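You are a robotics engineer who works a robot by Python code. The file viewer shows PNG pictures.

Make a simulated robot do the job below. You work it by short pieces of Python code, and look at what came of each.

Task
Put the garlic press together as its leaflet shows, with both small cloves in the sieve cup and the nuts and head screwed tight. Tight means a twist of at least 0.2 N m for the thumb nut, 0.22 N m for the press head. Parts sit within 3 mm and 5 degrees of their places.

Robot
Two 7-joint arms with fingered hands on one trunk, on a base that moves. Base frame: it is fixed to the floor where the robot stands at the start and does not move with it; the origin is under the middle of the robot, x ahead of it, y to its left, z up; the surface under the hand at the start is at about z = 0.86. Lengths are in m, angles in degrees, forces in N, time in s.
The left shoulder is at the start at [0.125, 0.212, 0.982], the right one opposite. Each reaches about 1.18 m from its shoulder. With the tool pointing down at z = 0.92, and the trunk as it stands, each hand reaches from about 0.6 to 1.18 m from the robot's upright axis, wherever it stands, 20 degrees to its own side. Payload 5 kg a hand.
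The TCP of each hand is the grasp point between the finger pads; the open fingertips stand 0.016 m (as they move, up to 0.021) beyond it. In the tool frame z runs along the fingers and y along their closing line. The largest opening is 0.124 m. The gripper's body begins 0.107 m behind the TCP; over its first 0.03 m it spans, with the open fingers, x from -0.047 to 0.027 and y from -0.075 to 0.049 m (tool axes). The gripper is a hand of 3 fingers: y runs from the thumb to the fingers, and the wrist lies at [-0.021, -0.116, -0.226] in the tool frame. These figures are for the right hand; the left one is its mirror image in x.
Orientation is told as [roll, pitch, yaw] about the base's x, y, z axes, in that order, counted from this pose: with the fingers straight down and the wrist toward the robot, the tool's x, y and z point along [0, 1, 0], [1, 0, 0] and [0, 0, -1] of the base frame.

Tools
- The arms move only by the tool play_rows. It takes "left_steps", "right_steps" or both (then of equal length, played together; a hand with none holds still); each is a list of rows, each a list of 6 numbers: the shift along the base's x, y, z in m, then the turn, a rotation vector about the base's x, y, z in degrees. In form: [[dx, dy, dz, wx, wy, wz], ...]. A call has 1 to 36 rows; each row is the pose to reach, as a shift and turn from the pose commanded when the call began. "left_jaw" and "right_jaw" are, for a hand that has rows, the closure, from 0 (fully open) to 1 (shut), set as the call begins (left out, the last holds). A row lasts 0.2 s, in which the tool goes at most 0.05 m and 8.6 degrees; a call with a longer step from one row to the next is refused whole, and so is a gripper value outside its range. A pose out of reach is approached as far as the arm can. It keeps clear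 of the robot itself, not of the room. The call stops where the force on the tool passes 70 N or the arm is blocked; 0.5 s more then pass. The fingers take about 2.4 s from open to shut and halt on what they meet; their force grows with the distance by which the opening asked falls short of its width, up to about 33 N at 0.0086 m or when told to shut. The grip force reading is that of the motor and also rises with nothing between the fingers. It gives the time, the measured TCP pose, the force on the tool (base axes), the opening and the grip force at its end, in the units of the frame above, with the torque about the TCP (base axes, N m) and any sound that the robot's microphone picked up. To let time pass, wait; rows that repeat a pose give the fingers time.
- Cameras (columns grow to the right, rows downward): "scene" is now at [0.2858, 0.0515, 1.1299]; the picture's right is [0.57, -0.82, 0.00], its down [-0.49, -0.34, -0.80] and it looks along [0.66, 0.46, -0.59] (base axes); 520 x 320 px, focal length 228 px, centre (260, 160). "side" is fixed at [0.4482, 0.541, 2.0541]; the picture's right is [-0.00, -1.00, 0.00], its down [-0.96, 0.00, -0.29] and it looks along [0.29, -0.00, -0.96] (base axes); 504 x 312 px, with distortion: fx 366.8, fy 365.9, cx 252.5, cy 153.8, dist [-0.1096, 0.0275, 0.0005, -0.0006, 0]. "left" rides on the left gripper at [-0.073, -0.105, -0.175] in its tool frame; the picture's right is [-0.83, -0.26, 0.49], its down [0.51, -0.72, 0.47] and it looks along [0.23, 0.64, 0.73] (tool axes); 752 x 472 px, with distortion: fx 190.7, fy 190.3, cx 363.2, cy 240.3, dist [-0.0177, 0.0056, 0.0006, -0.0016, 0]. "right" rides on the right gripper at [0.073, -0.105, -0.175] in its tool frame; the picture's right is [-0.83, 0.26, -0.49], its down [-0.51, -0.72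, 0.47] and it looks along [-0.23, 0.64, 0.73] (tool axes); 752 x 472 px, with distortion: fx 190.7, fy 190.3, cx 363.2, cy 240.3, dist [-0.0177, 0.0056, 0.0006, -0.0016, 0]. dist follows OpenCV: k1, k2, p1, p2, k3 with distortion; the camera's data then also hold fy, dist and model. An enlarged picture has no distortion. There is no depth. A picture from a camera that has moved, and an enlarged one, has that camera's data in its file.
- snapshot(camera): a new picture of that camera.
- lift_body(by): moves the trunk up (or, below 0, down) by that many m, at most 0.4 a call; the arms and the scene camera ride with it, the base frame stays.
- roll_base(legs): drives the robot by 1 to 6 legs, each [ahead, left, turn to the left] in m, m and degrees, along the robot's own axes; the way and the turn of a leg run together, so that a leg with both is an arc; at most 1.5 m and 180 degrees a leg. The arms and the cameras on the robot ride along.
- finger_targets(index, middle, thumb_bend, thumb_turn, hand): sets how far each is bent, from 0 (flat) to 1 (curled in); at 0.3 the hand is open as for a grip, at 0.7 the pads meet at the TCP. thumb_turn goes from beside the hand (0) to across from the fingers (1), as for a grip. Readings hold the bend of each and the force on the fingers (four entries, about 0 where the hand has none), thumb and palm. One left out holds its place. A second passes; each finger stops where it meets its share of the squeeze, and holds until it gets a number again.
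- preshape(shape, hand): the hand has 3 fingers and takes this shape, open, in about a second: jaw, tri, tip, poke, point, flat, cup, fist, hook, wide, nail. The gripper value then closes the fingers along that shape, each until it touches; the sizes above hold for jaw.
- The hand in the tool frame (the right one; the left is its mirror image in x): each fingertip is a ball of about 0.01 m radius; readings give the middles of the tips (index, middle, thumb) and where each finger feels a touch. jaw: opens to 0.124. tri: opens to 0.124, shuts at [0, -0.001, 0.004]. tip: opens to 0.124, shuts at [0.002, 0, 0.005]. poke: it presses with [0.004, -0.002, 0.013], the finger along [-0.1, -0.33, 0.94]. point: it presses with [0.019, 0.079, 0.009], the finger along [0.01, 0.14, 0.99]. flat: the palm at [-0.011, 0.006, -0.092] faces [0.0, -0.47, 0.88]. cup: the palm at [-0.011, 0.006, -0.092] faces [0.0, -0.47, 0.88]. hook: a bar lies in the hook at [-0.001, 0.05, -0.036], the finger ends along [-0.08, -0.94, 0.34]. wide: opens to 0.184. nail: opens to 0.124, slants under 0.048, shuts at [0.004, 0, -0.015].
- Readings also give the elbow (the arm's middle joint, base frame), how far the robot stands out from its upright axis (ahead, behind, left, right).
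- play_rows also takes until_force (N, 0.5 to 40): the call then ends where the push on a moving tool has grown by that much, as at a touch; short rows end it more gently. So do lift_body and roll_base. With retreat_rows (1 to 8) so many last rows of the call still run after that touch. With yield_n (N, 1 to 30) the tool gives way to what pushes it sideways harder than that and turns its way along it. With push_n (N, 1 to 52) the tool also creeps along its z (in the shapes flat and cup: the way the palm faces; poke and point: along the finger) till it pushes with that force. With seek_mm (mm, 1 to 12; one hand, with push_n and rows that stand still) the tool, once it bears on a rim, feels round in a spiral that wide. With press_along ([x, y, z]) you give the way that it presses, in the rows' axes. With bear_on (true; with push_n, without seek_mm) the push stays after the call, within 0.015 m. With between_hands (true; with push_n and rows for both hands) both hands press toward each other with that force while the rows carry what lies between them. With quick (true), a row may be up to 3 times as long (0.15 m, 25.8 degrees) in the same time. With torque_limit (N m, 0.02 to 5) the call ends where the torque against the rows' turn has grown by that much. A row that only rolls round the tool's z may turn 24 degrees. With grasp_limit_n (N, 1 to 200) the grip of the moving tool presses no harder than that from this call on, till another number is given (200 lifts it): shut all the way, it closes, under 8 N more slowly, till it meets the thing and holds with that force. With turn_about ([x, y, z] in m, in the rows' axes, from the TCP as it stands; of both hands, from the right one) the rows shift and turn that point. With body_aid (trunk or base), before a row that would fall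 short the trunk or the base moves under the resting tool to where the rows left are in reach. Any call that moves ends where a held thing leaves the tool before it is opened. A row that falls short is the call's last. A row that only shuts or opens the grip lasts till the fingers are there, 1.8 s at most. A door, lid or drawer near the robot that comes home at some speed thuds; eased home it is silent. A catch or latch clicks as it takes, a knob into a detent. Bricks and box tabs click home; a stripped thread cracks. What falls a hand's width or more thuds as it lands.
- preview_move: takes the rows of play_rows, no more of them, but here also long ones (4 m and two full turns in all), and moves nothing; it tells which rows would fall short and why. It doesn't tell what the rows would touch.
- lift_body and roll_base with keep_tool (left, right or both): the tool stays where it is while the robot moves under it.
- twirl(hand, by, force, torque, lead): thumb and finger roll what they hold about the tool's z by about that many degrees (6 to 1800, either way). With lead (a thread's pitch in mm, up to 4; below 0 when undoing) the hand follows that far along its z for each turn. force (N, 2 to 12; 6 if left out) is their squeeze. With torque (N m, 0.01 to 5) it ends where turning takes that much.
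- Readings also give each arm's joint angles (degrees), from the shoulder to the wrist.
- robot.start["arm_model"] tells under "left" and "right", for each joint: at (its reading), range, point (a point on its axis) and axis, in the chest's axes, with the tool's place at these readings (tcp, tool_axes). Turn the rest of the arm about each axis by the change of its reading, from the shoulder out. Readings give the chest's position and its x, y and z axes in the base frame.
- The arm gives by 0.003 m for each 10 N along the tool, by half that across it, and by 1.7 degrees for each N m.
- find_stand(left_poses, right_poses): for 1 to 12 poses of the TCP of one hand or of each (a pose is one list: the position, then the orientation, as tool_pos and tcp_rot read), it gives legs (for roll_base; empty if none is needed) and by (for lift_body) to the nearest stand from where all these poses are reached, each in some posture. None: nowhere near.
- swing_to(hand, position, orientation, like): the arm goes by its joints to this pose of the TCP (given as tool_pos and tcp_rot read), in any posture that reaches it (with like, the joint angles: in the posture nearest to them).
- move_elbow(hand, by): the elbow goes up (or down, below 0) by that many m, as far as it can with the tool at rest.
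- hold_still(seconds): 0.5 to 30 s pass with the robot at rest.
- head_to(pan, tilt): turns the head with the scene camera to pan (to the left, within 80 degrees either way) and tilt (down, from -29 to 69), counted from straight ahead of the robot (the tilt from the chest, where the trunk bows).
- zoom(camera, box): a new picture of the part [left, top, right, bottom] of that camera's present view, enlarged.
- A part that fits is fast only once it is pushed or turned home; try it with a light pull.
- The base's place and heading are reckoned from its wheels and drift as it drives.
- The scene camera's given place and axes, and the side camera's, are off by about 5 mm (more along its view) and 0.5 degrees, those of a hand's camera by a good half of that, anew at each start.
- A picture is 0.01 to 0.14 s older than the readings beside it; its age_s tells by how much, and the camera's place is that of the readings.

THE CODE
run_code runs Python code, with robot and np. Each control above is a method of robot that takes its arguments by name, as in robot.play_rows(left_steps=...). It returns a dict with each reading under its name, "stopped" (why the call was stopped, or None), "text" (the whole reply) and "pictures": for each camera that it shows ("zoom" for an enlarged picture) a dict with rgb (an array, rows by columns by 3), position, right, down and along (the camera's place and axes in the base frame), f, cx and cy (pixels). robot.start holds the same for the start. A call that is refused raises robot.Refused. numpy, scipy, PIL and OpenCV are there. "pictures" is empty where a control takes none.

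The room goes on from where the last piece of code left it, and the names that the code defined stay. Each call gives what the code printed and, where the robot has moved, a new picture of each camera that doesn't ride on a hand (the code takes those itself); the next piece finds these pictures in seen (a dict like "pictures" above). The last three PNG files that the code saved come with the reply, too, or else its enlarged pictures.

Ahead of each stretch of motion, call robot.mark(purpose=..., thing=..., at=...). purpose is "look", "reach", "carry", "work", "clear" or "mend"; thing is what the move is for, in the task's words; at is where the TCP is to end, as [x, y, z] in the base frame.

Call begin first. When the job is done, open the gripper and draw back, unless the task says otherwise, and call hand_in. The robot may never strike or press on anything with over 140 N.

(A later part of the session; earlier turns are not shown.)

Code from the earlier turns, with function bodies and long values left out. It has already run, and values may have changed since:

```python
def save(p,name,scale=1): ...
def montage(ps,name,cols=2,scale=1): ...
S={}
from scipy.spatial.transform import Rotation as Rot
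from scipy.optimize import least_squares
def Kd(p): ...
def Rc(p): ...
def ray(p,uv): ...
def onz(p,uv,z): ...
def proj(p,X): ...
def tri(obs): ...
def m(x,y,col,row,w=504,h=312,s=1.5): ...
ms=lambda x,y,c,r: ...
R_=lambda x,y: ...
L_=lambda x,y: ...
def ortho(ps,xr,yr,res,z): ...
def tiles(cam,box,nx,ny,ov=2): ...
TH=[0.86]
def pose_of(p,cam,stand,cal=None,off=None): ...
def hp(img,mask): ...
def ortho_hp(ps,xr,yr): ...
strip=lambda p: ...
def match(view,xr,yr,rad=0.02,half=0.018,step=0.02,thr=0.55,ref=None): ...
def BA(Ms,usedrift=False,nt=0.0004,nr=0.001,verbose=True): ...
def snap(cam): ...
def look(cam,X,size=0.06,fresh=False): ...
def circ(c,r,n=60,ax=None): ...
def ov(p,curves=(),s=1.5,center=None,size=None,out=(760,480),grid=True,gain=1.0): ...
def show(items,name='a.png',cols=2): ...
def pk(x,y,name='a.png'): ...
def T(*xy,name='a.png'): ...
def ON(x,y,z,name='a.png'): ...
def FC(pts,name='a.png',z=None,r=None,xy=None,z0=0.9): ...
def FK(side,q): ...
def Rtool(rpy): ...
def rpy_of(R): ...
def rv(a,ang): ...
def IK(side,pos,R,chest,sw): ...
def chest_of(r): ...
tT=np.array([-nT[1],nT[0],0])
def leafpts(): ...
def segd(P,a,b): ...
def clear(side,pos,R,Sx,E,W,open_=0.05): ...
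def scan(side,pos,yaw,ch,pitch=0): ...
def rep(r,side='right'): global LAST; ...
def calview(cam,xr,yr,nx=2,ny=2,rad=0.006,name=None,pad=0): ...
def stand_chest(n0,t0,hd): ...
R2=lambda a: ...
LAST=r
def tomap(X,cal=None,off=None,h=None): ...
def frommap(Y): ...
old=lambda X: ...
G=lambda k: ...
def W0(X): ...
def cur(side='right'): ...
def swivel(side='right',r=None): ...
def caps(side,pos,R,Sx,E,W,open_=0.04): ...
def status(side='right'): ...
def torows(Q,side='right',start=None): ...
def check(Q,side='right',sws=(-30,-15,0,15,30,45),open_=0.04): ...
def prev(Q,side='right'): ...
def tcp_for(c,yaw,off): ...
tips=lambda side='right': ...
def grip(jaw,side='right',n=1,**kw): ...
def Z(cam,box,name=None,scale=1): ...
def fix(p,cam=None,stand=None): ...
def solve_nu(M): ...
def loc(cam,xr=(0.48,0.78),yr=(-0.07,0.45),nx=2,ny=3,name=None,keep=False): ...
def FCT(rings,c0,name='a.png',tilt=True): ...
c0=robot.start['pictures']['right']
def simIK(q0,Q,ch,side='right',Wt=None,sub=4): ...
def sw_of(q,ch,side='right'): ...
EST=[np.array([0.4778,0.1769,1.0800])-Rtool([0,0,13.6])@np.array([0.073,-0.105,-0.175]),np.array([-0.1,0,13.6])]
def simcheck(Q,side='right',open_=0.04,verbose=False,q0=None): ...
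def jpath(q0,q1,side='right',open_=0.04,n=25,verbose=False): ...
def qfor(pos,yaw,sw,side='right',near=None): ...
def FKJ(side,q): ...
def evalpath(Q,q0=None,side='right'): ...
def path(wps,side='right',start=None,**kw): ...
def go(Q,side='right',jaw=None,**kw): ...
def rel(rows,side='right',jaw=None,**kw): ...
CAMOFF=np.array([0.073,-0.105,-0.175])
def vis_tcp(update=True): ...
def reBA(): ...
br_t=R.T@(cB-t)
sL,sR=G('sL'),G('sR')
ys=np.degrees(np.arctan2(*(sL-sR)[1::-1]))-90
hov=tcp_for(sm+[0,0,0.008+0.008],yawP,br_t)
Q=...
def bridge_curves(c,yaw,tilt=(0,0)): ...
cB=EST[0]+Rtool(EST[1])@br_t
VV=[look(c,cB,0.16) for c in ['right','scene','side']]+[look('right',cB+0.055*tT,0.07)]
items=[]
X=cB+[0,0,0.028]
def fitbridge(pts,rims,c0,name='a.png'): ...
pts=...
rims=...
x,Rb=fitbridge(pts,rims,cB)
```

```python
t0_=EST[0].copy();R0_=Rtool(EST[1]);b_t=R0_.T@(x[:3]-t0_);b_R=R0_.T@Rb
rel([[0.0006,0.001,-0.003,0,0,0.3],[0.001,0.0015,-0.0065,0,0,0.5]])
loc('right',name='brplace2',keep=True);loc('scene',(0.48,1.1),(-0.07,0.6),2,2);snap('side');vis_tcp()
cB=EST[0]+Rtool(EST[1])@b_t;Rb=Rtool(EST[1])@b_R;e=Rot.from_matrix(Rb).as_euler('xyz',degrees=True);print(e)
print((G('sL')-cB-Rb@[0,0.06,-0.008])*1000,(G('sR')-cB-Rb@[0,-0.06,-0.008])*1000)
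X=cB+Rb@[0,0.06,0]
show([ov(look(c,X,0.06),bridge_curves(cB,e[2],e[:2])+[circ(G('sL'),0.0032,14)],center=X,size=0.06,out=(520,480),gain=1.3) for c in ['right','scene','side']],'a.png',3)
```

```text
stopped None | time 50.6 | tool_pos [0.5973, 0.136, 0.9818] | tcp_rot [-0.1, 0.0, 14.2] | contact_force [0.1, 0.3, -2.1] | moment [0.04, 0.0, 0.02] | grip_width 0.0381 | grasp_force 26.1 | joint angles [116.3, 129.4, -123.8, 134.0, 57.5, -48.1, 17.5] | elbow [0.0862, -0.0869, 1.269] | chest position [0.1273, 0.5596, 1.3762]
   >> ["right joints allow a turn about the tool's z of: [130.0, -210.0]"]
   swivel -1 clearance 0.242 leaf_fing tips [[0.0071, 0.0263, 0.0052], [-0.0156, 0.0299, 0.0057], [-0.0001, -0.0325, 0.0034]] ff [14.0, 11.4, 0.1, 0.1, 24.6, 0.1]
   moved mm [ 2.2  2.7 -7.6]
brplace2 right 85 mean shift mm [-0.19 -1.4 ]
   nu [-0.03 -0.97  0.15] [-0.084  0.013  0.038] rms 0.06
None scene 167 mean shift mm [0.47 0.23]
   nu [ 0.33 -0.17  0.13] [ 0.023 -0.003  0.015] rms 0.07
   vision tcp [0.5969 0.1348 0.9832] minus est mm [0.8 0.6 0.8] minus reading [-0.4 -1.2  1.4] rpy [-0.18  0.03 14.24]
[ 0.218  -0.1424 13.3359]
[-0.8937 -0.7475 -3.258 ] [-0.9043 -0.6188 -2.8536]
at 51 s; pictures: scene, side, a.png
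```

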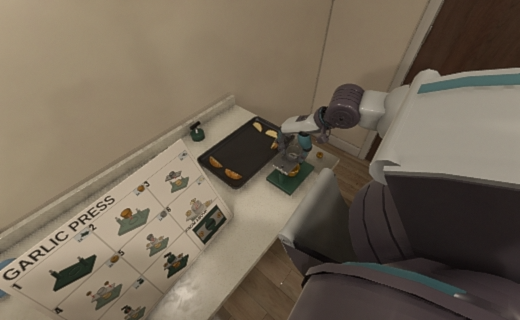

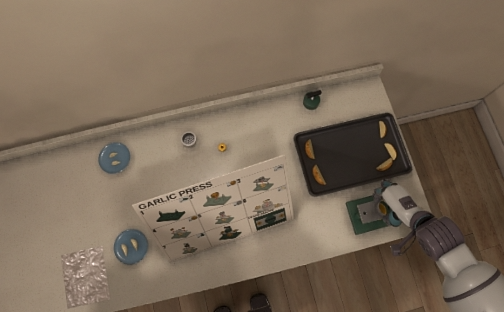

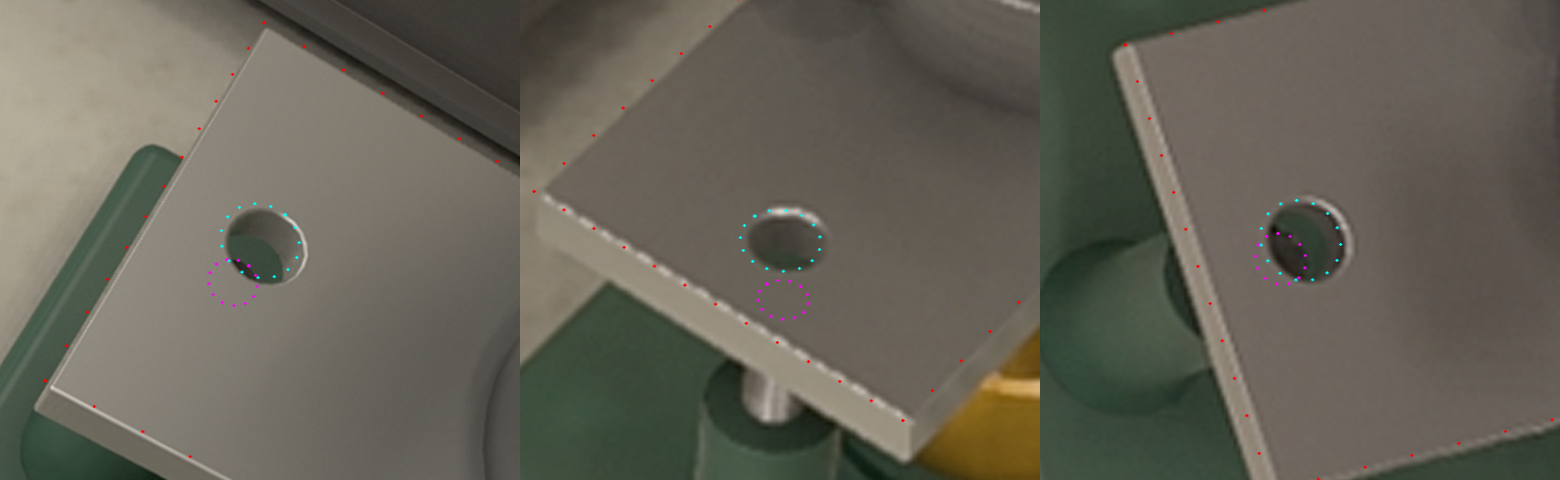

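```python
Hh=T((267,246),(786,240),(1311,240));print(Hh,(G('sL')-Hh[0])*1000)
HE=[(Rtool(robot.start['right_tcp_rot']).T@Rc(c0),Rtool(robot.start['right_tcp_rot']).T@(c0['position']-np.array(robot.start['right_tool_pos'])))]
def vis_tcp(update=True):
    s=S['right'];n=s['nu'];p,Rr=cur();HE.append((Rr.T@Rc(s),Rr.T@(s['position']-p)))
    Rct=Rot.from_matrix([a for a,b in HE]).mean().as_matrix()
    R=Rot.from_rotvec(n[3:]).as_matrix()@Rc(s)@Rct.T
    t=np.array(s['position'])+n[:3]-R@CAMOFF; print('   vision tcp',t,'minus est mm',((t-EST[0])*1000).round(1),'minus reading',((t-p)*1000).round(1),'rpy',rpy_of(R).round(2))
    if update: EST[:]=[t,rpy_of(R)]
    return t
vis_tcp()
d=G('sL')-Hh[0];dx,dy=d[0]*0.8,d[1]*0.8
rel([[dx,dy,z] for z in (-0.0015,-0.003,-0.005,-0.008,-0.012,-0.016,-0.019,-0.0215,-0.023,-0.0245,-0.026)],until_force=4)
loc('right');loc('scene',(0.48,1.1),(-0.07,0.6),2,2);snap('side');vis_tcp(False)
cF=(G('sL')+G('sR'))/2+[0,0,-0.012]
show([ov(look(c,cF,0.16),bridge_curves(cF,ys)+[[G('sL')],[G('sR')]],center=cF,size=0.16,out=(520,480),gain=1.3) for c in ['right','scene','side']],'a.png',3)
```

```text
(array([0.5836, 0.1859, 0.9628]), array([0.22, 0.28, 0.31])) [ -0.9883   0.5202 -10.6944]
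   vision tcp [0.5968 0.135  0.9831] minus est mm [-0.1  0.1 -0.1] minus reading [-0.5 -1.   1.3] rpy [-0.11  0.04 14.19]
stopped stopped in row 11 (right hand): the force on the tool changed by as much as was asked; the commanded pose now lies on the row's line, as far along as the tool got | time 53.4 | tool_pos [0.5948, 0.1364, 0.9608] | tcp_rot [-0.1, 0.0, 14.2] | contact_force [-0.5, -0.9, 0.3] | moment [0.0, -0.01, 0.06] | grip_width 0.0381 | grasp_force 26.4 | joint angles [117.6, 129.7, -127.3, 133.1, 54.8, -46.5, 17.9] | elbow [0.0875, -0.0793, 1.2584] | chest position [0.1296, 0.5626, 1.3742]
   >> ["right joints allow a turn about the tool's z of: [60.0, -210.0]", "stopped in row 11 (right hand): the force on the tool changed by as much as was asked; the commanded pose now lies on the row's line, as far along as the tool got"]
   swivel -0 clearance 0.238 leaf_fing tips [[0.0071, 0.0263, 0.0052], [-0.0156, 0.0299, 0.0057], [-0.0001, -0.0325, 0.0034]] ff [14.1, 11.8, 0.1, 0.1, 25.1, 0.0]
   moved mm [ -2.5   0.4 -21. ]
None right 88 mean shift mm [-0.22  1.14]
   nu [-0.45  0.92 -0.39] [ 0.041 -0.075  0.043] rms 0.07
None scene 161 mean shift mm [0.38 0.28]
   nu [ 0.29 -0.17 -0.11] [ 0.021 -0.01   0.016] rms 0.07
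   vision tcp [0.5952 0.1366 0.961 ] minus est mm [0.4 0.2 0.2] minus reading [0.4 0.2 0.2] rpy [-0.12 -0.   14.19]
at 53 s; pictures: scene, side, a.png
```

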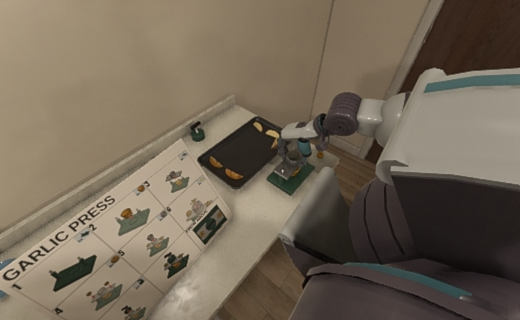

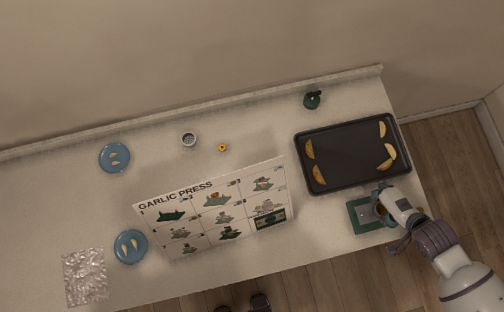

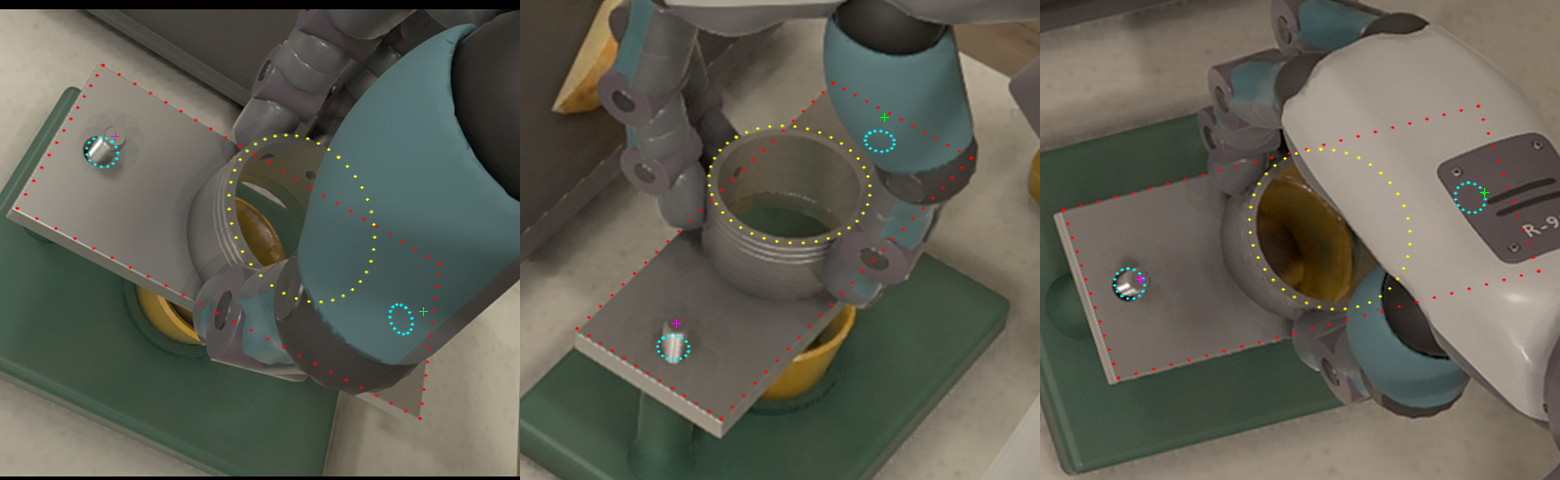

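```python
n1=G('nut1')
cs=np.array([ON(x,y,n1[2],'c.png') for x,y in [(648,87),(702,120),(731,190),(730,265),(649,390),(580,405),(528,367),(499,303),(503,216)]])
a=np.arctan2(cs[:,1]-n1[1],cs[:,0]-n1[0]);ph=np.degrees(np.angle(np.exp(12j*a).mean())/12);print('corner phase',ph,'flat normals',(ph+15)%30)
vis_tcp()
robot.mark(purpose='clear',thing='bridge',at=[float(a) for a in EST[0]+[0,0,0.05]])
grip(0.45)
yawN=(ph+15)%30
p=EST[0];hov=np.r_[n1[:2],TH[0]+0.075]
Q=path([(p+[0,0,0.04],EST[1][2]),([p[0]+0.003,p[1]-0.07,p[2]+0.05],EST[1][2]),([hov[0],hov[1]+0.012,0.985],yawN),(hov,yawN)],v=0.035);simcheck(Q);print(Q[:,:3].round(3).tolist())
```

```text
corner phase 6.090088570923847 flat normals 21.090088570923847
   vision tcp [0.5953 0.1367 0.961 ] minus est mm [0.5 0.3 0.2] minus reading [0.5 0.3 0.2] rpy [-0.11 -0.02 14.21]
stopped None | time 54.9 | tool_pos [0.595, 0.1364, 0.9607] | tcp_rot [-0.1, 0.0, 14.2] | contact_force [0.7, 0.0, -0.9] | moment [-0.03, 0.0, 0.02] | grip_width 0.0669 | grasp_force 0.1 | joint angles [117.6, 129.6, -127.3, 133.1, 54.8, -46.5, 17.9] | elbow [0.0875, -0.0793, 1.2584] | chest position [0.1297, 0.5625, 1.3742]
   >> ["right joints allow a turn about the tool's z of: [60.0, -210.0]"]
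   swivel -0 clearance 0.235 leaf_fing tips [[0.0086, 0.0429, 0.0052], [-0.0158, 0.0447, 0.0052], [0.0002, -0.0452, 0.0039]] ff [0.1, 0.0, 0.0, 0.0, 0.0, 0.0]
rows 10 sw [-1, -2, -2, -2, -1, 0, 0, 1, 2, 3] 
  min clear 0.235 leaf_fing row 1 margins [ 53.  14.  21.   9.  75.  65. 146.] min|q6| 43.0 max step [ 1.  1.  4.  5.  7.  2. 11.] end [ 115.  132. -121.  112.   89.  -43.  -26.]
[[0.595, 0.137, 0.968], [0.595, 0.137, 0.988], [0.596, 0.12, 1.007], [0.598, 0.086, 1.01], [0.598, 0.053, 1.01], [0.598, 0.02, 1.003], [0.598, -0.011, 0.99], [0.598, -0.025, 0.962], [0.598, -0.028, 0.942], [0.598, -0.028, 0.935]]
at 55 s; pictures: scene, side
```

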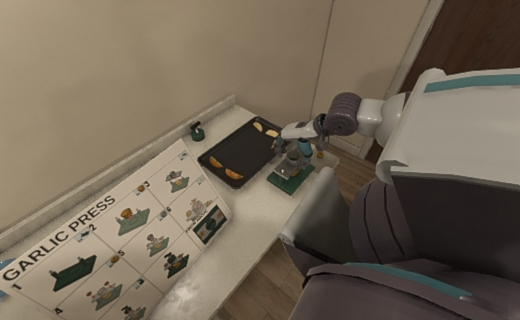

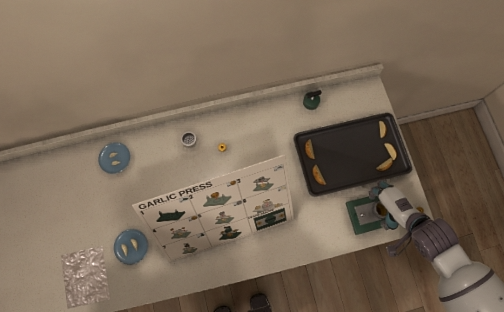

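```python
robot.mark(purpose='reach',thing='thumb nut',at=[float(n1[0]),float(n1[1]),0.877])
go(Q)
r=robot.preshape(shape='tip',hand='right');rep(r);status()
go(path([(hov-[0,0,0.025],yawN)],v=0.008),jaw=0.64)
loc('right',name='n1hover',keep=True);loc('scene',(0.48,1.1),(-0.07,0.6),2,2);snap('side');vis_tcp()
tipsW=lambda:np.array(LAST['right_fingertips'])@Rtool(EST[1]).T+EST[0]
X=n1+[0,0,0.03]
show([ov(look(c,X,0.14),[circ(n1,0.0131,24)]+[[t] for t in tipsW()],center=X,size=0.14,out=(520,480),gain=1.3) for c in ['right','scene','side']]+[ov(look(c,cF,0.16),bridge_curves(cF,ys)+[[G('sL')],[G('sR')]],center=cF,size=0.16,out=(520,480),gain=1.3) for c in ['right','scene','side']],'a.png',3)
```

```text
stopped None | time 57.3 | tool_pos [0.5998, -0.0306, 0.9347] | tcp_rot [0.1, 0.3, 21.0] | contact_force [1.2, -0.1, -0.4] | moment [-0.02, 0.02, 0.02] | grip_width 0.067 | grasp_force 0.1 | joint angles [114.8, 131.0, -121.0, 111.3, 89.0, -42.4, -26.2] | elbow [0.0711, -0.0839, 1.2774] | chest position [0.1301, 0.5627, 1.3738]
   >> ["right joints allow a turn about the tool's z of: [170.0, -170.0]"]
   swivel 3 clearance 0.392 leaf_fing tips [[0.0086, 0.0429, 0.0052], [-0.0158, 0.0447, 0.0052], [0.0002, -0.0452, 0.0039]] ff [0.0, 0.0, 0.1, 0.0, 0.0, 0.0]
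   reading - est mm [ 1.4 -2.6 -0.6]
stopped None | time 58.2 | tool_pos [0.5997, -0.0305, 0.9349] | tcp_rot [0.0, 0.3, 21.0] | contact_force [-0.1, 0.5, -0.2] | moment [-0.02, 0.04, -0.02] | grip_width 0.1096 | grasp_force 0.1 | joint angles [114.8, 131.0, -121.0, 111.3, 88.8, -42.4, -26.1] | elbow [0.0711, -0.0839, 1.2774] | chest position [0.1301, 0.5627, 1.3738]
   swivel 3 clearance 0.387 leaf_fing tips [[0.0022, 0.0706, 0.0029], [-0.0137, -0.0039, -0.0537], [-0.0004, -0.0719, 0.0017]] ff [0.0, 0.0, 0.0, 0.1, 0.0, 0.0]
stopped None | time 60.1 | tool_pos [0.5983, -0.0285, 0.9099] | tcp_rot [0.2, 0.3, 21.0] | contact_force [0.7, 0.8, 0.5] | moment [-0.01, -0.03, -0.01] | grip_width 0.0477 | grasp_force 11.8 | joint angles [116.3, 130.8, -124.6, 109.9, 88.1, -40.3, -27.1] | elbow [0.0738, -0.0826, 1.2645] | chest position [0.1299, 0.5618, 1.3741]
   >> ["right joints allow a turn about the tool's z of: [120.0, -170.0]"]
   swivel 4 clearance 0.389 leaf_fing tips [[0.0014, 0.0299, 0.0046], [-0.0128, -0.0033, -0.0568], [0.0002, -0.0364, 0.0028]] ff [0.0, 0.1, 0.0, 0.0, 0.0, 0.0]
   reading - est mm [-0.1 -0.5 -0.4]
n1hover right 81 mean shift mm [-1.15  0.19]
   nu [-1.24  0.71  0.28] [-0.083 -0.007 -0.019] rms 0.06
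None scene 171 mean shift mm [0.39 0.29]
   nu [ 0.41 -0.01 -0.01] [0.011 0.002 0.015] rms 0.07
   vision tcp [ 0.5981 -0.0284  0.9102] minus est mm [-0.4 -0.4 -0.1] minus reading [-0.2  0.1  0.3] rpy [ 0.15  0.29 21.05]
at 60 s; pictures: scene, side, a.png
```

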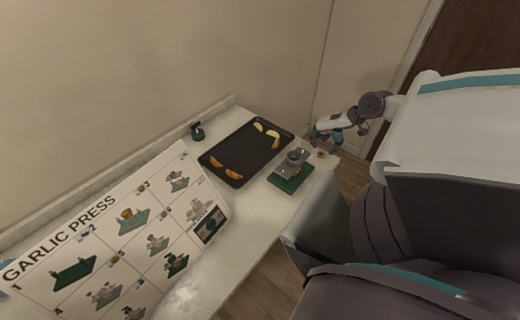

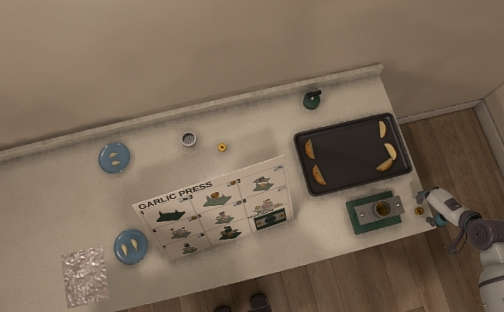

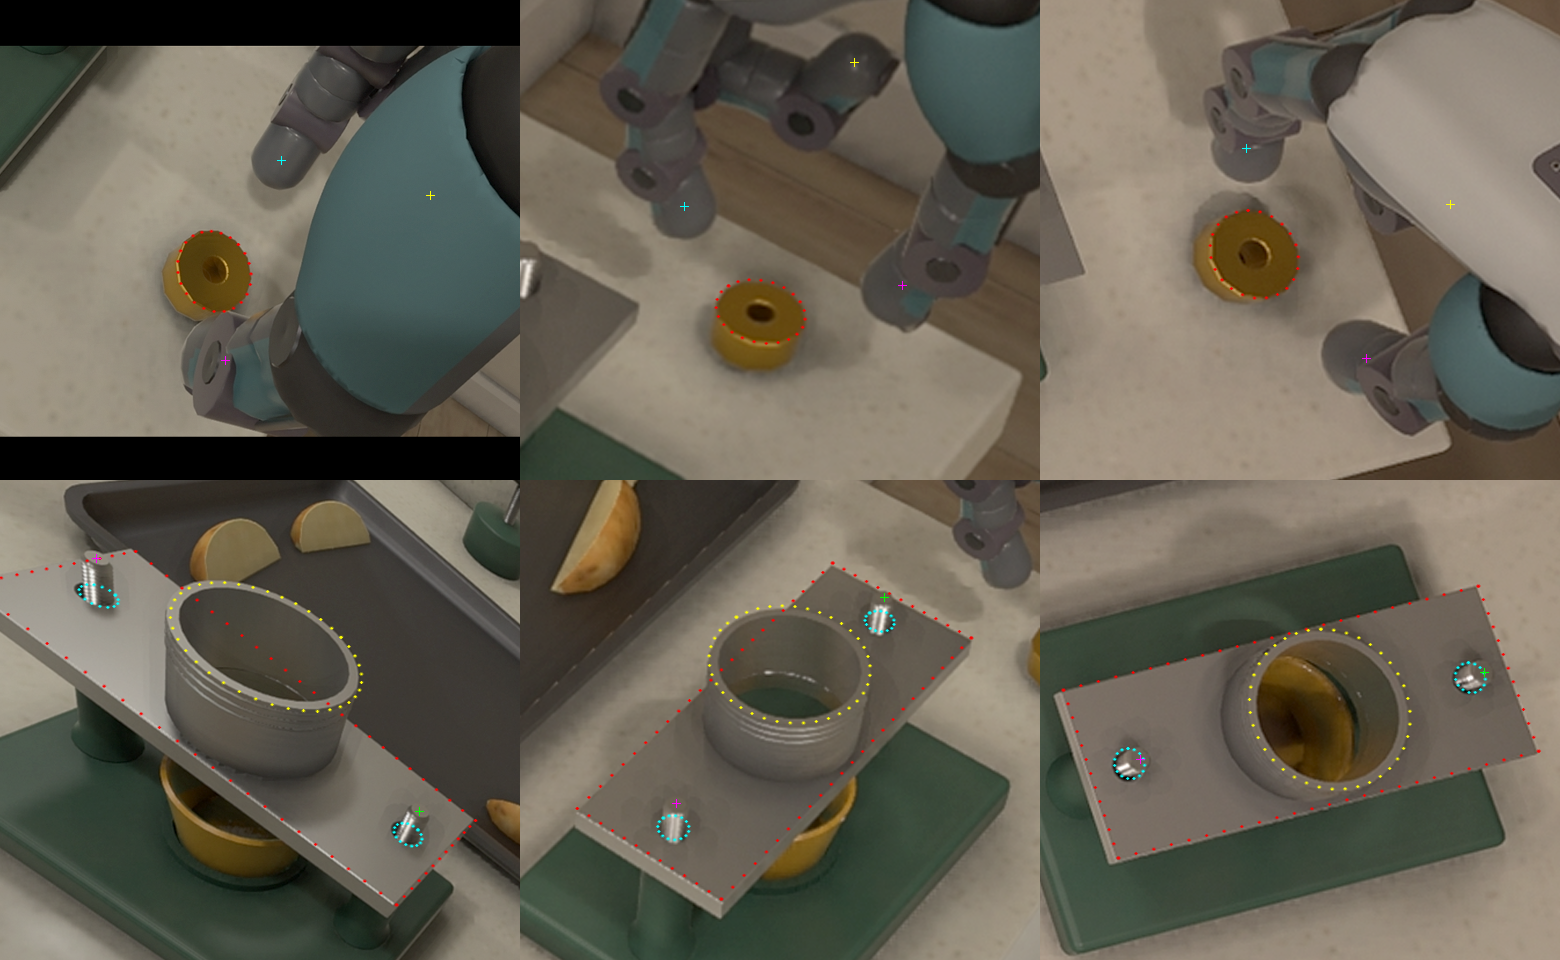

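```python
g=tcp_for([n1[0],n1[1],TH[0]+0.0168],yawN,[0.001,-0.0015,0])
go(path([(g,yawN)],v=0.015))
r=grip(1.0,grasp_limit_n=10);print(r.get('right_touch'))
loc('right',name='n1grasp',keep=True);loc('scene',(0.48,1.1),(-0.07,0.6),2,2);snap('side');vis_tcp()
X=n1
show([ov(look(c,X,0.07),[circ(n1,0.0131,24)]+[[t] for t in tipsW()],center=X,size=0.07,out=(520,480),gain=1.3) for c in ['right','scene','side']],'a.png',3)
```

```text
stopped None | time 61.6 | tool_pos [0.5997, -0.0305, 0.8766] | tcp_rot [-0.4, 0.0, 21.0] | contact_force [-0.3, 0.5, 3.0] | moment [0.02, -0.04, 0.01] | grip_width 0.0416 | grasp_force 0.1 | joint angles [118.5, 130.2, -129.5, 107.5, 87.1, -37.1, -28.6] | elbow [0.0825, -0.0794, 1.2536] | chest position [0.1278, 0.5613, 1.376]
   >> ["right joints allow a turn about the tool's z of: [120.0, -170.0]"]
   swivel 5 clearance 0.389 leaf_fing tips [[0.0006, 0.0318, 0.0048], [-0.0128, -0.0033, -0.0568], [0.0003, -0.033, 0.0046]] ff [1.9, 0.0, 0.1, 0.0, 0.0, 0.0]
   reading - est mm [-0.5 -2.1 -0.5]
stopped None | time 63.3 | tool_pos [0.6, -0.0309, 0.8767] | tcp_rot [-0.4, -0.4, 21.0] | contact_force [0.7, 0.9, 1.7] | moment [0.02, -0.02, -0.05] | grip_width 0.0224 | grasp_force 9.8 | joint angles [118.6, 130.4, -129.5, 107.5, 87.3, -37.0, -28.8] | elbow [0.0782, -0.0778, 1.2508] | chest position [0.1283, 0.5612, 1.376]
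   >> ["right joints allow a turn about the tool's z of: [120.0, -170.0]"]
   swivel 5 clearance 0.392 leaf_fing tips [[0.0025, 0.0202, 0.0046], [-0.013, -0.0044, -0.064], [0.0003, -0.0211, 0.0036]] ff [11.2, 0.0, 0.0, 0.0, 9.1, 0.1]
[[0.0018, 0.0152, 0.0066], None, [0.0016, -0.0122, 0.0035]]
n1grasp right 65 mean shift mm [-0.   -0.16]
   nu [ 0.02 -0.17  0.08] [-0.002  0.029 -0.017] rms 0.07
None scene 161 mean shift mm [0.43 0.35]
   nu [ 0.32 -0.12 -0.16] [ 0.023 -0.013  0.015] rms 0.08
   vision tcp [ 0.6    -0.0294  0.8777] minus est mm [-0.2 -1.   0.6] minus reading [-0.   1.5  1. ] rpy [-0.28 -0.34 21.02]
at 63 s; pictures: scene, side, a.png
```

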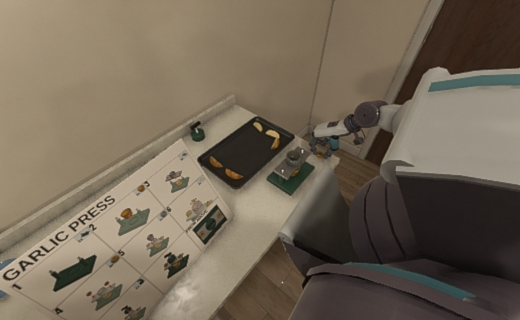

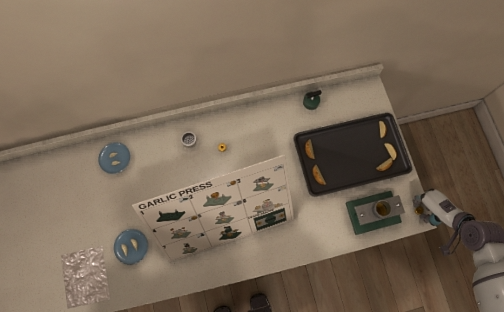

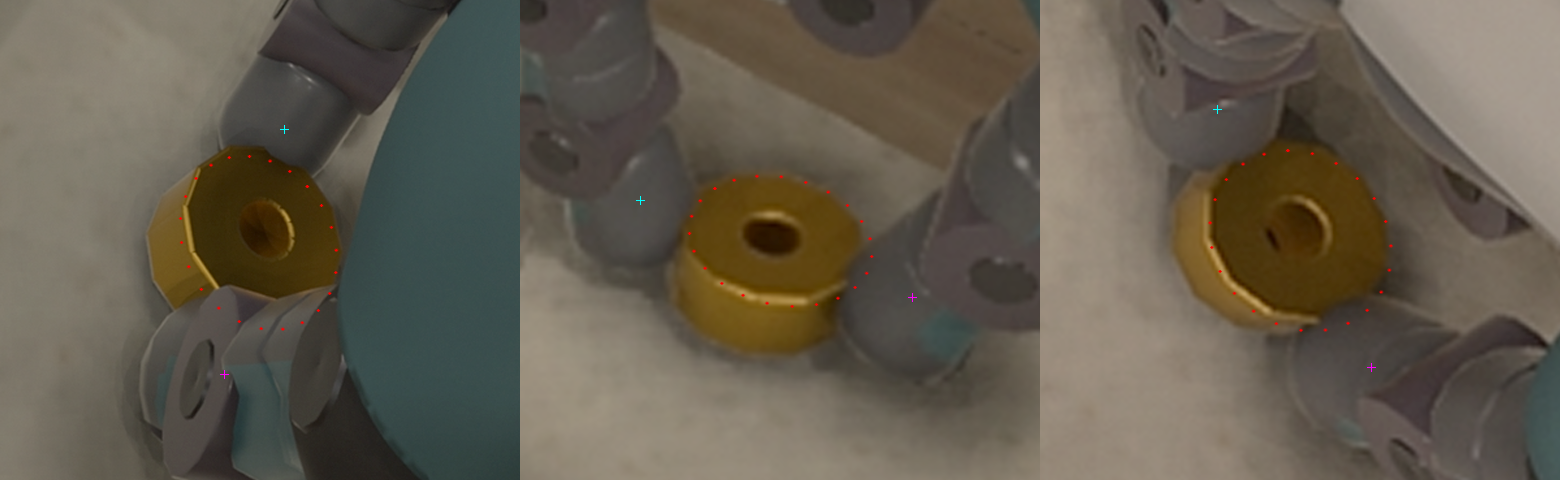

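```python
nt_=T((267,228),(772,233),(1300,228));print(nt_)
nut_t=Rtool(EST[1]).T@(nt_[0]-EST[0]);print('nut top in tool',nut_t)
sR=G('sR');p=EST[0]
hov=tcp_for(sR+[0,0,0.0157+0.004],yawN,nut_t)
Q=path([(p+[0,0,0.05],yawN),([p[0]+0.003,p[1]+0.03,0.985],yawN),(hov+[0,-0.012,0.016],yawN),(hov,yawN)],v=0.03);simcheck(Q);print(Q[:,:3].round(3).tolist())
robot.mark(purpose='carry',thing='thumb nut',at=[float(a) for a in hov-[0,0,0.008]])
go(np.r_[Q,Q[-1:]])
def seeall(keep=None):
    loc('right',name=keep,keep=keep is not None);loc('scene',(0.48,1.1),(-0.07,0.6),2,2);snap('side')
seeall('n1place');vis_tcp()
X=EST[0]+Rtool(EST[1])@nut_t;Xc=X-[0,0,0.012]
show([ov(look(c,Xc,0.06),[circ(X,0.0131,24),[sR]],center=Xc,size=0.06,out=(520,480),gain=1.3) for c in ['right','scene','side']],'a.png',3)
```

```text
(array([ 0.6   , -0.0276,  0.8768]), array([0.21, 0.31, 0.24]))
nut top in tool [0.0017 0.0006 0.0008]
rows 9 sw [5, 4, 3, 2, 1, 1, 1, 2, 2] 
  min clear 0.299 leaf_fing row 9 margins [ 52.  16.  18.  20.  75.  69. 143.] min|q6| 38.0 max step [2. 1. 4. 3. 4. 3. 6.] end [ 114.  129. -120.  124.   75.  -43.   -6.]
[[0.6, -0.029, 0.884], [0.6, -0.029, 0.902], [0.6, -0.029, 0.93], [0.601, -0.022, 0.959], [0.602, -0.004, 0.983], [0.607, 0.025, 0.987], [0.61, 0.053, 0.989], [0.61, 0.065, 0.978], [0.61, 0.068, 0.973]]
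stopped None | time 65.7 | tool_pos [0.6113, 0.0684, 0.9711] | tcp_rot [0.1, 0.1, 21.0] | contact_force [-0.2, 0.7, -1.3] | moment [0.0, -0.02, 0.01] | grip_width 0.0212 | grasp_force 10.3 | joint angles [113.0, 128.5, -120.3, 123.5, 75.3, -42.8, -5.4] | elbow [0.0885, -0.0873, 1.2883] | chest position [0.1288, 0.5614, 1.3754]
   >> ["right joints allow a turn about the tool's z of: [150.0, -190.0]"]
   swivel 2 clearance 0.307 leaf_fing tips [[0.0025, 0.0202, 0.0046], [-0.0136, -0.002, -0.0709], [0.0018, -0.0214, 0.0028]] ff [8.9, 0.0, 0.0, 0.0, 8.8, 0.1]
   reading - est mm [ 1.   0.4 -1.5]
n1place right 92 mean shift mm [-1.66  0.05]
   nu [-1.27  0.64 -0.56] [-0.042  0.012  0.051] rms 0.06
None scene 178 mean shift mm [0.41 0.35]
   nu [ 0.43 -0.09  0.02] [0.023 0.001 0.014] rms 0.08
   vision tcp [0.611  0.0689 0.9709] minus est mm [ 0.7  0.9 -1.8] minus reading [-0.3  0.5 -0.2] rpy [ 0.14  0.09 21.02]
at 66 s; pictures: scene, side, a.png
```

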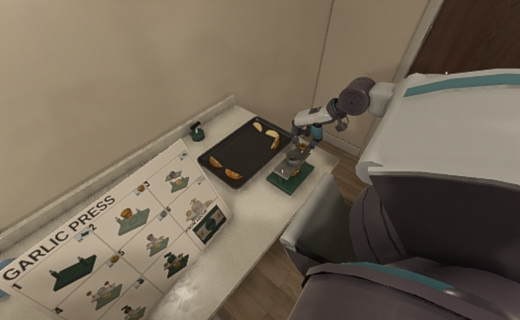

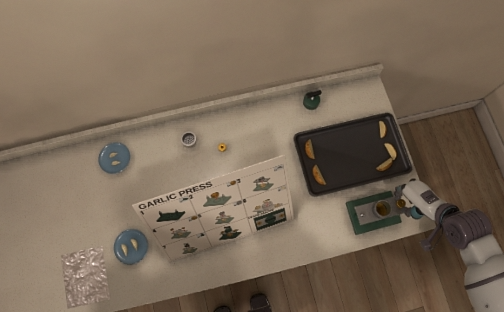

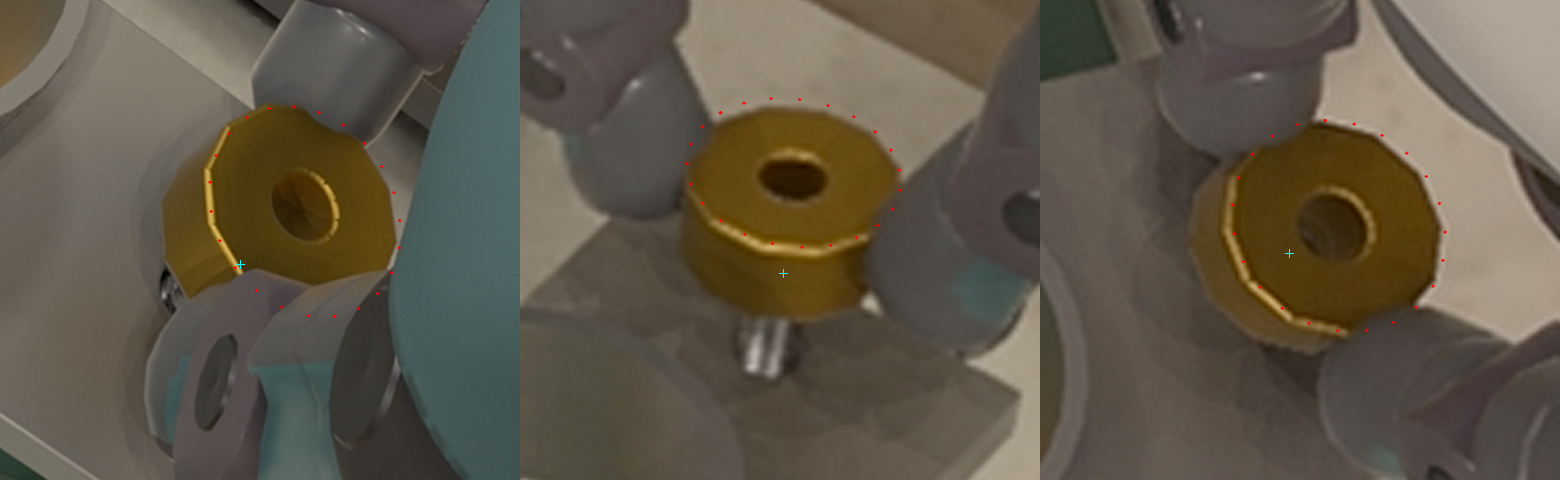

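```python
top=[(229,122),(204,169),(207,222),(238,272),(268,103),(392,198),(396,247),(686,183),(718,225),(770,249),(830,252),(899,172),(875,135),(830,113),(775,106),(722,119),(1226,231),(1245,287),(1292,324),(1234,174),(1330,122),(1384,137),(1425,178),(1442,232),(1432,285)]
bot=[(187,162),(162,205),(165,262),(186,297),(681,255),(712,295),(760,317),(815,319),(860,301),(1191,246),(1205,295),(1250,338),(1300,353),(1199,195)]
x=FCT([(top,0,0.0131),(bot,-0.0123,0.0131)],X);c=T((305,205),(792,177),(1337,225));print(c)
ax=np.array([x[3],x[4],1]);print('stud - nut bottom',(sR-(x[:3]-0.0157*ax))*1000,'stud - top',(sR-c[0])*1000)
```

```text
centre [0.6105 0.0715 0.9701] lean x,y deg [1.35 1.96] radii [0.02 0.02] rms 0.34
(array([0.611 , 0.071 , 0.9697]), array([0.32, 0.38, 0.23]))
stud - nut bottom [ 0.2106 -1.124  -2.2924] stud - top [ -0.6723  -1.2078 -17.6471]
at 66 s; pictures: none, as the robot has not moved
```

```python
dx,dy=-0.0002,-0.001
z0=EST[0][2]
rel([[dx,dy,z] for z in (-0.0007,-0.002,-0.0035,-0.005,-0.0065,-0.008,-0.0095,-0.011,-0.0125,-0.014,-0.0155)],until_force=2.5)
seeall();vis_tcp();print('down',(z0-EST[0][2])*1000)
def nutview(s,name='a.png',top=None):
    Xc=s+[0,0,0.003]; top=s+[0,0,0.0037] if top is None else top
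    show([ov(look(c,Xc,0.06),[circ(top,0.0131,24),[s]],center=Xc,size=0.06,out=(520,480),gain=1.3) for c in ['right','scene','side']],name,3)
X=EST[0]+Rtool(EST[1])@nut_t
nutview(sR,top=np.r_[sR[:2],X[2]])
```

```text
stopped stopped in row 9 (right hand): the force on the tool changed by as much as was asked; the commanded pose now lies on the row's line, as far along as the tool got | time 68.1 | tool_pos [0.6114, 0.0666, 0.9601] | tcp_rot [0.1, 0.1, 21.0] | contact_force [0.8, 1.1, -1.6] | moment [-0.01, -0.05, -0.02] | grip_width 0.0227 | grasp_force 9.5 | joint angles [113.0, 128.2, -121.7, 122.9, 74.8, -41.4, -5.5] | elbow [0.0914, -0.0893, 1.287] | chest position [0.129, 0.5612, 1.3754]
   >> ["right joints allow a turn about the tool's z of: [150.0, -190.0]", "stopped in row 9 (right hand): the force on the tool changed by as much as was asked; the commanded pose now lies on the row's line, as far along as the tool got"]
   swivel 3 clearance 0.307 leaf_fing tips [[0.0022, 0.02, 0.005], [-0.0136, -0.002, -0.0709], [0.0002, -0.0214, 0.0035]] ff [9.7, 0.0, 0.0, 0.1, 8.9, 0.1]
   moved mm [  0.1  -1.8 -11. ]
None right 92 mean shift mm [-0.36 -0.37]
   nu [-0.63 -0.37  0.92] [-0.076 -0.025  0.02 ] rms 0.07
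None scene 176 mean shift mm [0.47 0.3 ]
   nu [ 0.41 -0.07  0.08] [ 0.02  -0.     0.014] rms 0.07
   vision tcp [0.6111 0.0679 0.9605] minus est mm [-0.3  1.3  0.4] minus reading [-0.3  1.3  0.4] rpy [ 0.14  0.03 21.02]
down 10.39103351777404
at 68 s; pictures: scene, side, a.png
```

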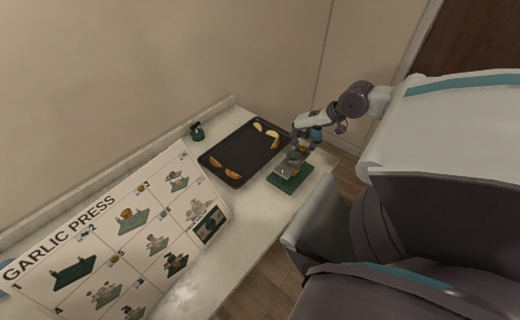

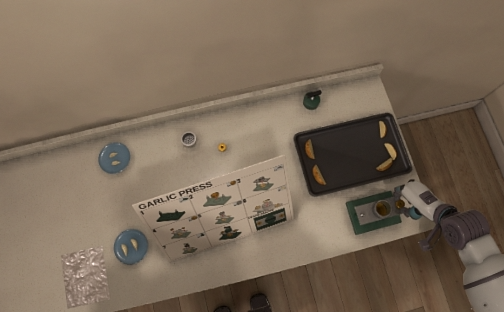

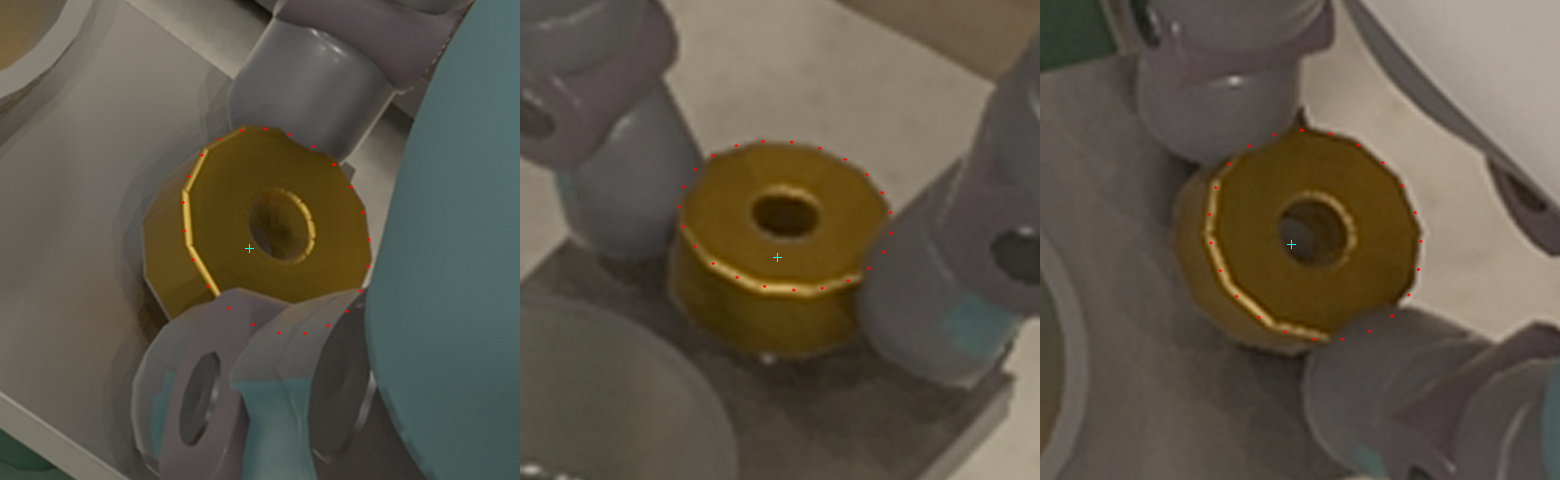

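```python
robot.mark(purpose='work',thing='thumb nut',at=[float(a) for a in EST[0]-[0,0,0.003]])
c_before=T((281,226),(786,212),(1318,230));print(c_before)
r=robot.twirl(hand='right',by=360,force=6,torque=0.26,lead=1.1);rep(r);status()
seeall();vis_tcp()
nutview(sR,top=c_before[0])
```

```text
(array([0.6107, 0.0695, 0.9598]), array([0.19, 0.23, 0.2 ]))
stopped None | time 88.6 | tool_pos [0.6116, 0.0679, 0.9585] | tcp_rot [0.1, 0.1, 21.0] | contact_force [-0.2, 0.0, 1.3] | moment [-0.04, -0.01, 0.02] | grip_width 0.0246 | grasp_force 0.1 | joint angles [113.0, 128.1, -121.8, 122.8, 74.7, -41.4, -5.5] | elbow [0.0914, -0.0893, 1.287] | chest position [0.1288, 0.5612, 1.3754]
   >> ['fingers rolled: 361.0', 'strokes: 10']
   swivel 3 clearance 0.305 leaf_fing tips [[0.0085, 0.0232, 0.0048], [-0.013, -0.0029, -0.0609], [-0.0065, -0.0231, 0.0026]] ff [0.0, 0.1, 0.1, 0.1, 0.1, 0.0]
None right 90 mean shift mm [-1.27  0.42]
   nu [-1.29  0.22  0.13] [ 0.005 -0.023  0.047] rms 0.07
None scene 177 mean shift mm [0.41 0.32]
   nu [ 0.4  -0.07  0.1 ] [0.02  0.003 0.015] rms 0.07
   vision tcp [0.6111 0.0678 0.9597] minus est mm [-0.  -0.1 -0.8] minus reading [-0.5 -0.1  1.2] rpy [ 0.12  0.08 21.01]
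at 89 s; pictures: scene, side, a.png
```

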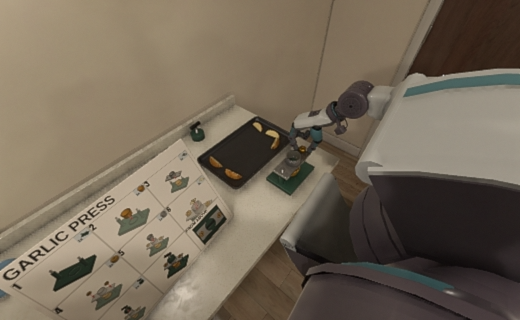

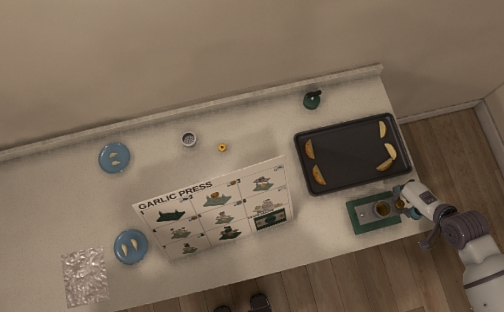

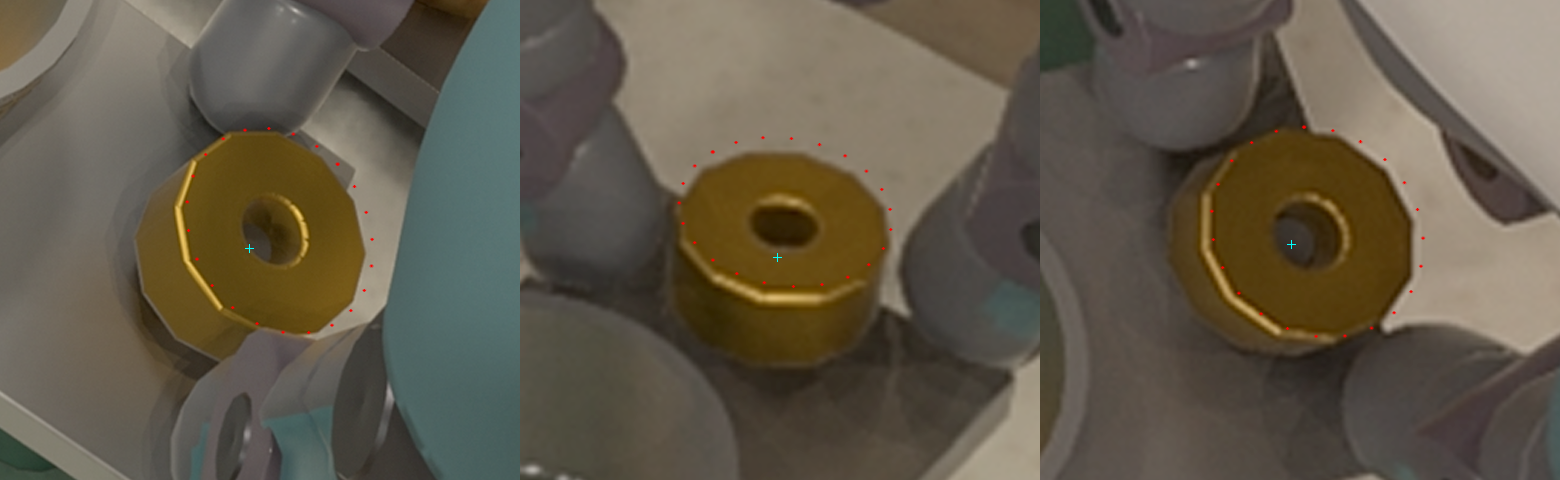

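```python
c1_=T((275,231),(784,223),(1312,231));print(c1_,(c1_[0]-c_before[0])*1000)
r=robot.twirl(hand='right',by=1080,force=6,torque=0.27,lead=1.2);rep(r);status()
seeall();vis_tcp()
nutview(sR)
```

```text
(array([0.6109, 0.0694, 0.9577]), array([0.22, 0.32, 0.19])) [ 0.1842 -0.1345 -2.0753]
stopped the force on the tool changed by as much as was asked; the commanded pose is now the measured one | time 159.1 | tool_pos [0.6102, 0.07, 0.9771] | tcp_rot [0.0, -1.6, 122.0] | contact_force [0.5, 0.9, 2.6] | moment [0.15, 0.09, -0.02] | grip_width 0.1108 | grasp_force 0.1 | joint angles [-5.6, 116.5, -39.8, 101.1, -20.5, 60.6, 36.9] | elbow [0.4244, -0.0267, 1.5512] | chest position [0.1296, 0.5622, 1.3746]
   >> ['stopped: the force on the tool changed by as much as was asked; the commanded pose is now the measured one', 'fingers rolled: 555.0', 'strokes: 14']
   swivel 59 clearance 0.256 leaf_fing tips [[0.0001, 0.071, 0.0028], [-0.0136, -0.0054, -0.0565], [0.0001, -0.0721, 0.0023]] ff [2.7, 0.1, 0.1, 0.0, 0.1, 0.1]
None right 32 mean shift mm [-0.18  1.79]
   nu [ 1.81  1.01 -1.14] [0.179 0.274 0.229] rms 0.18
None scene 153 mean shift mm [0.42 0.28]
   nu [ 0.42 -0.06 -0.05] [ 0.016 -0.002  0.012] rms 0.06
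   vision tcp [0.6109 0.0718 0.9773] minus est mm [-0.2  4.  17.6] minus reading [0.7 1.8 0.2] rpy [  0.16  -2.16 122.23]
at 169 s; pictures: scene, side, a.png
```

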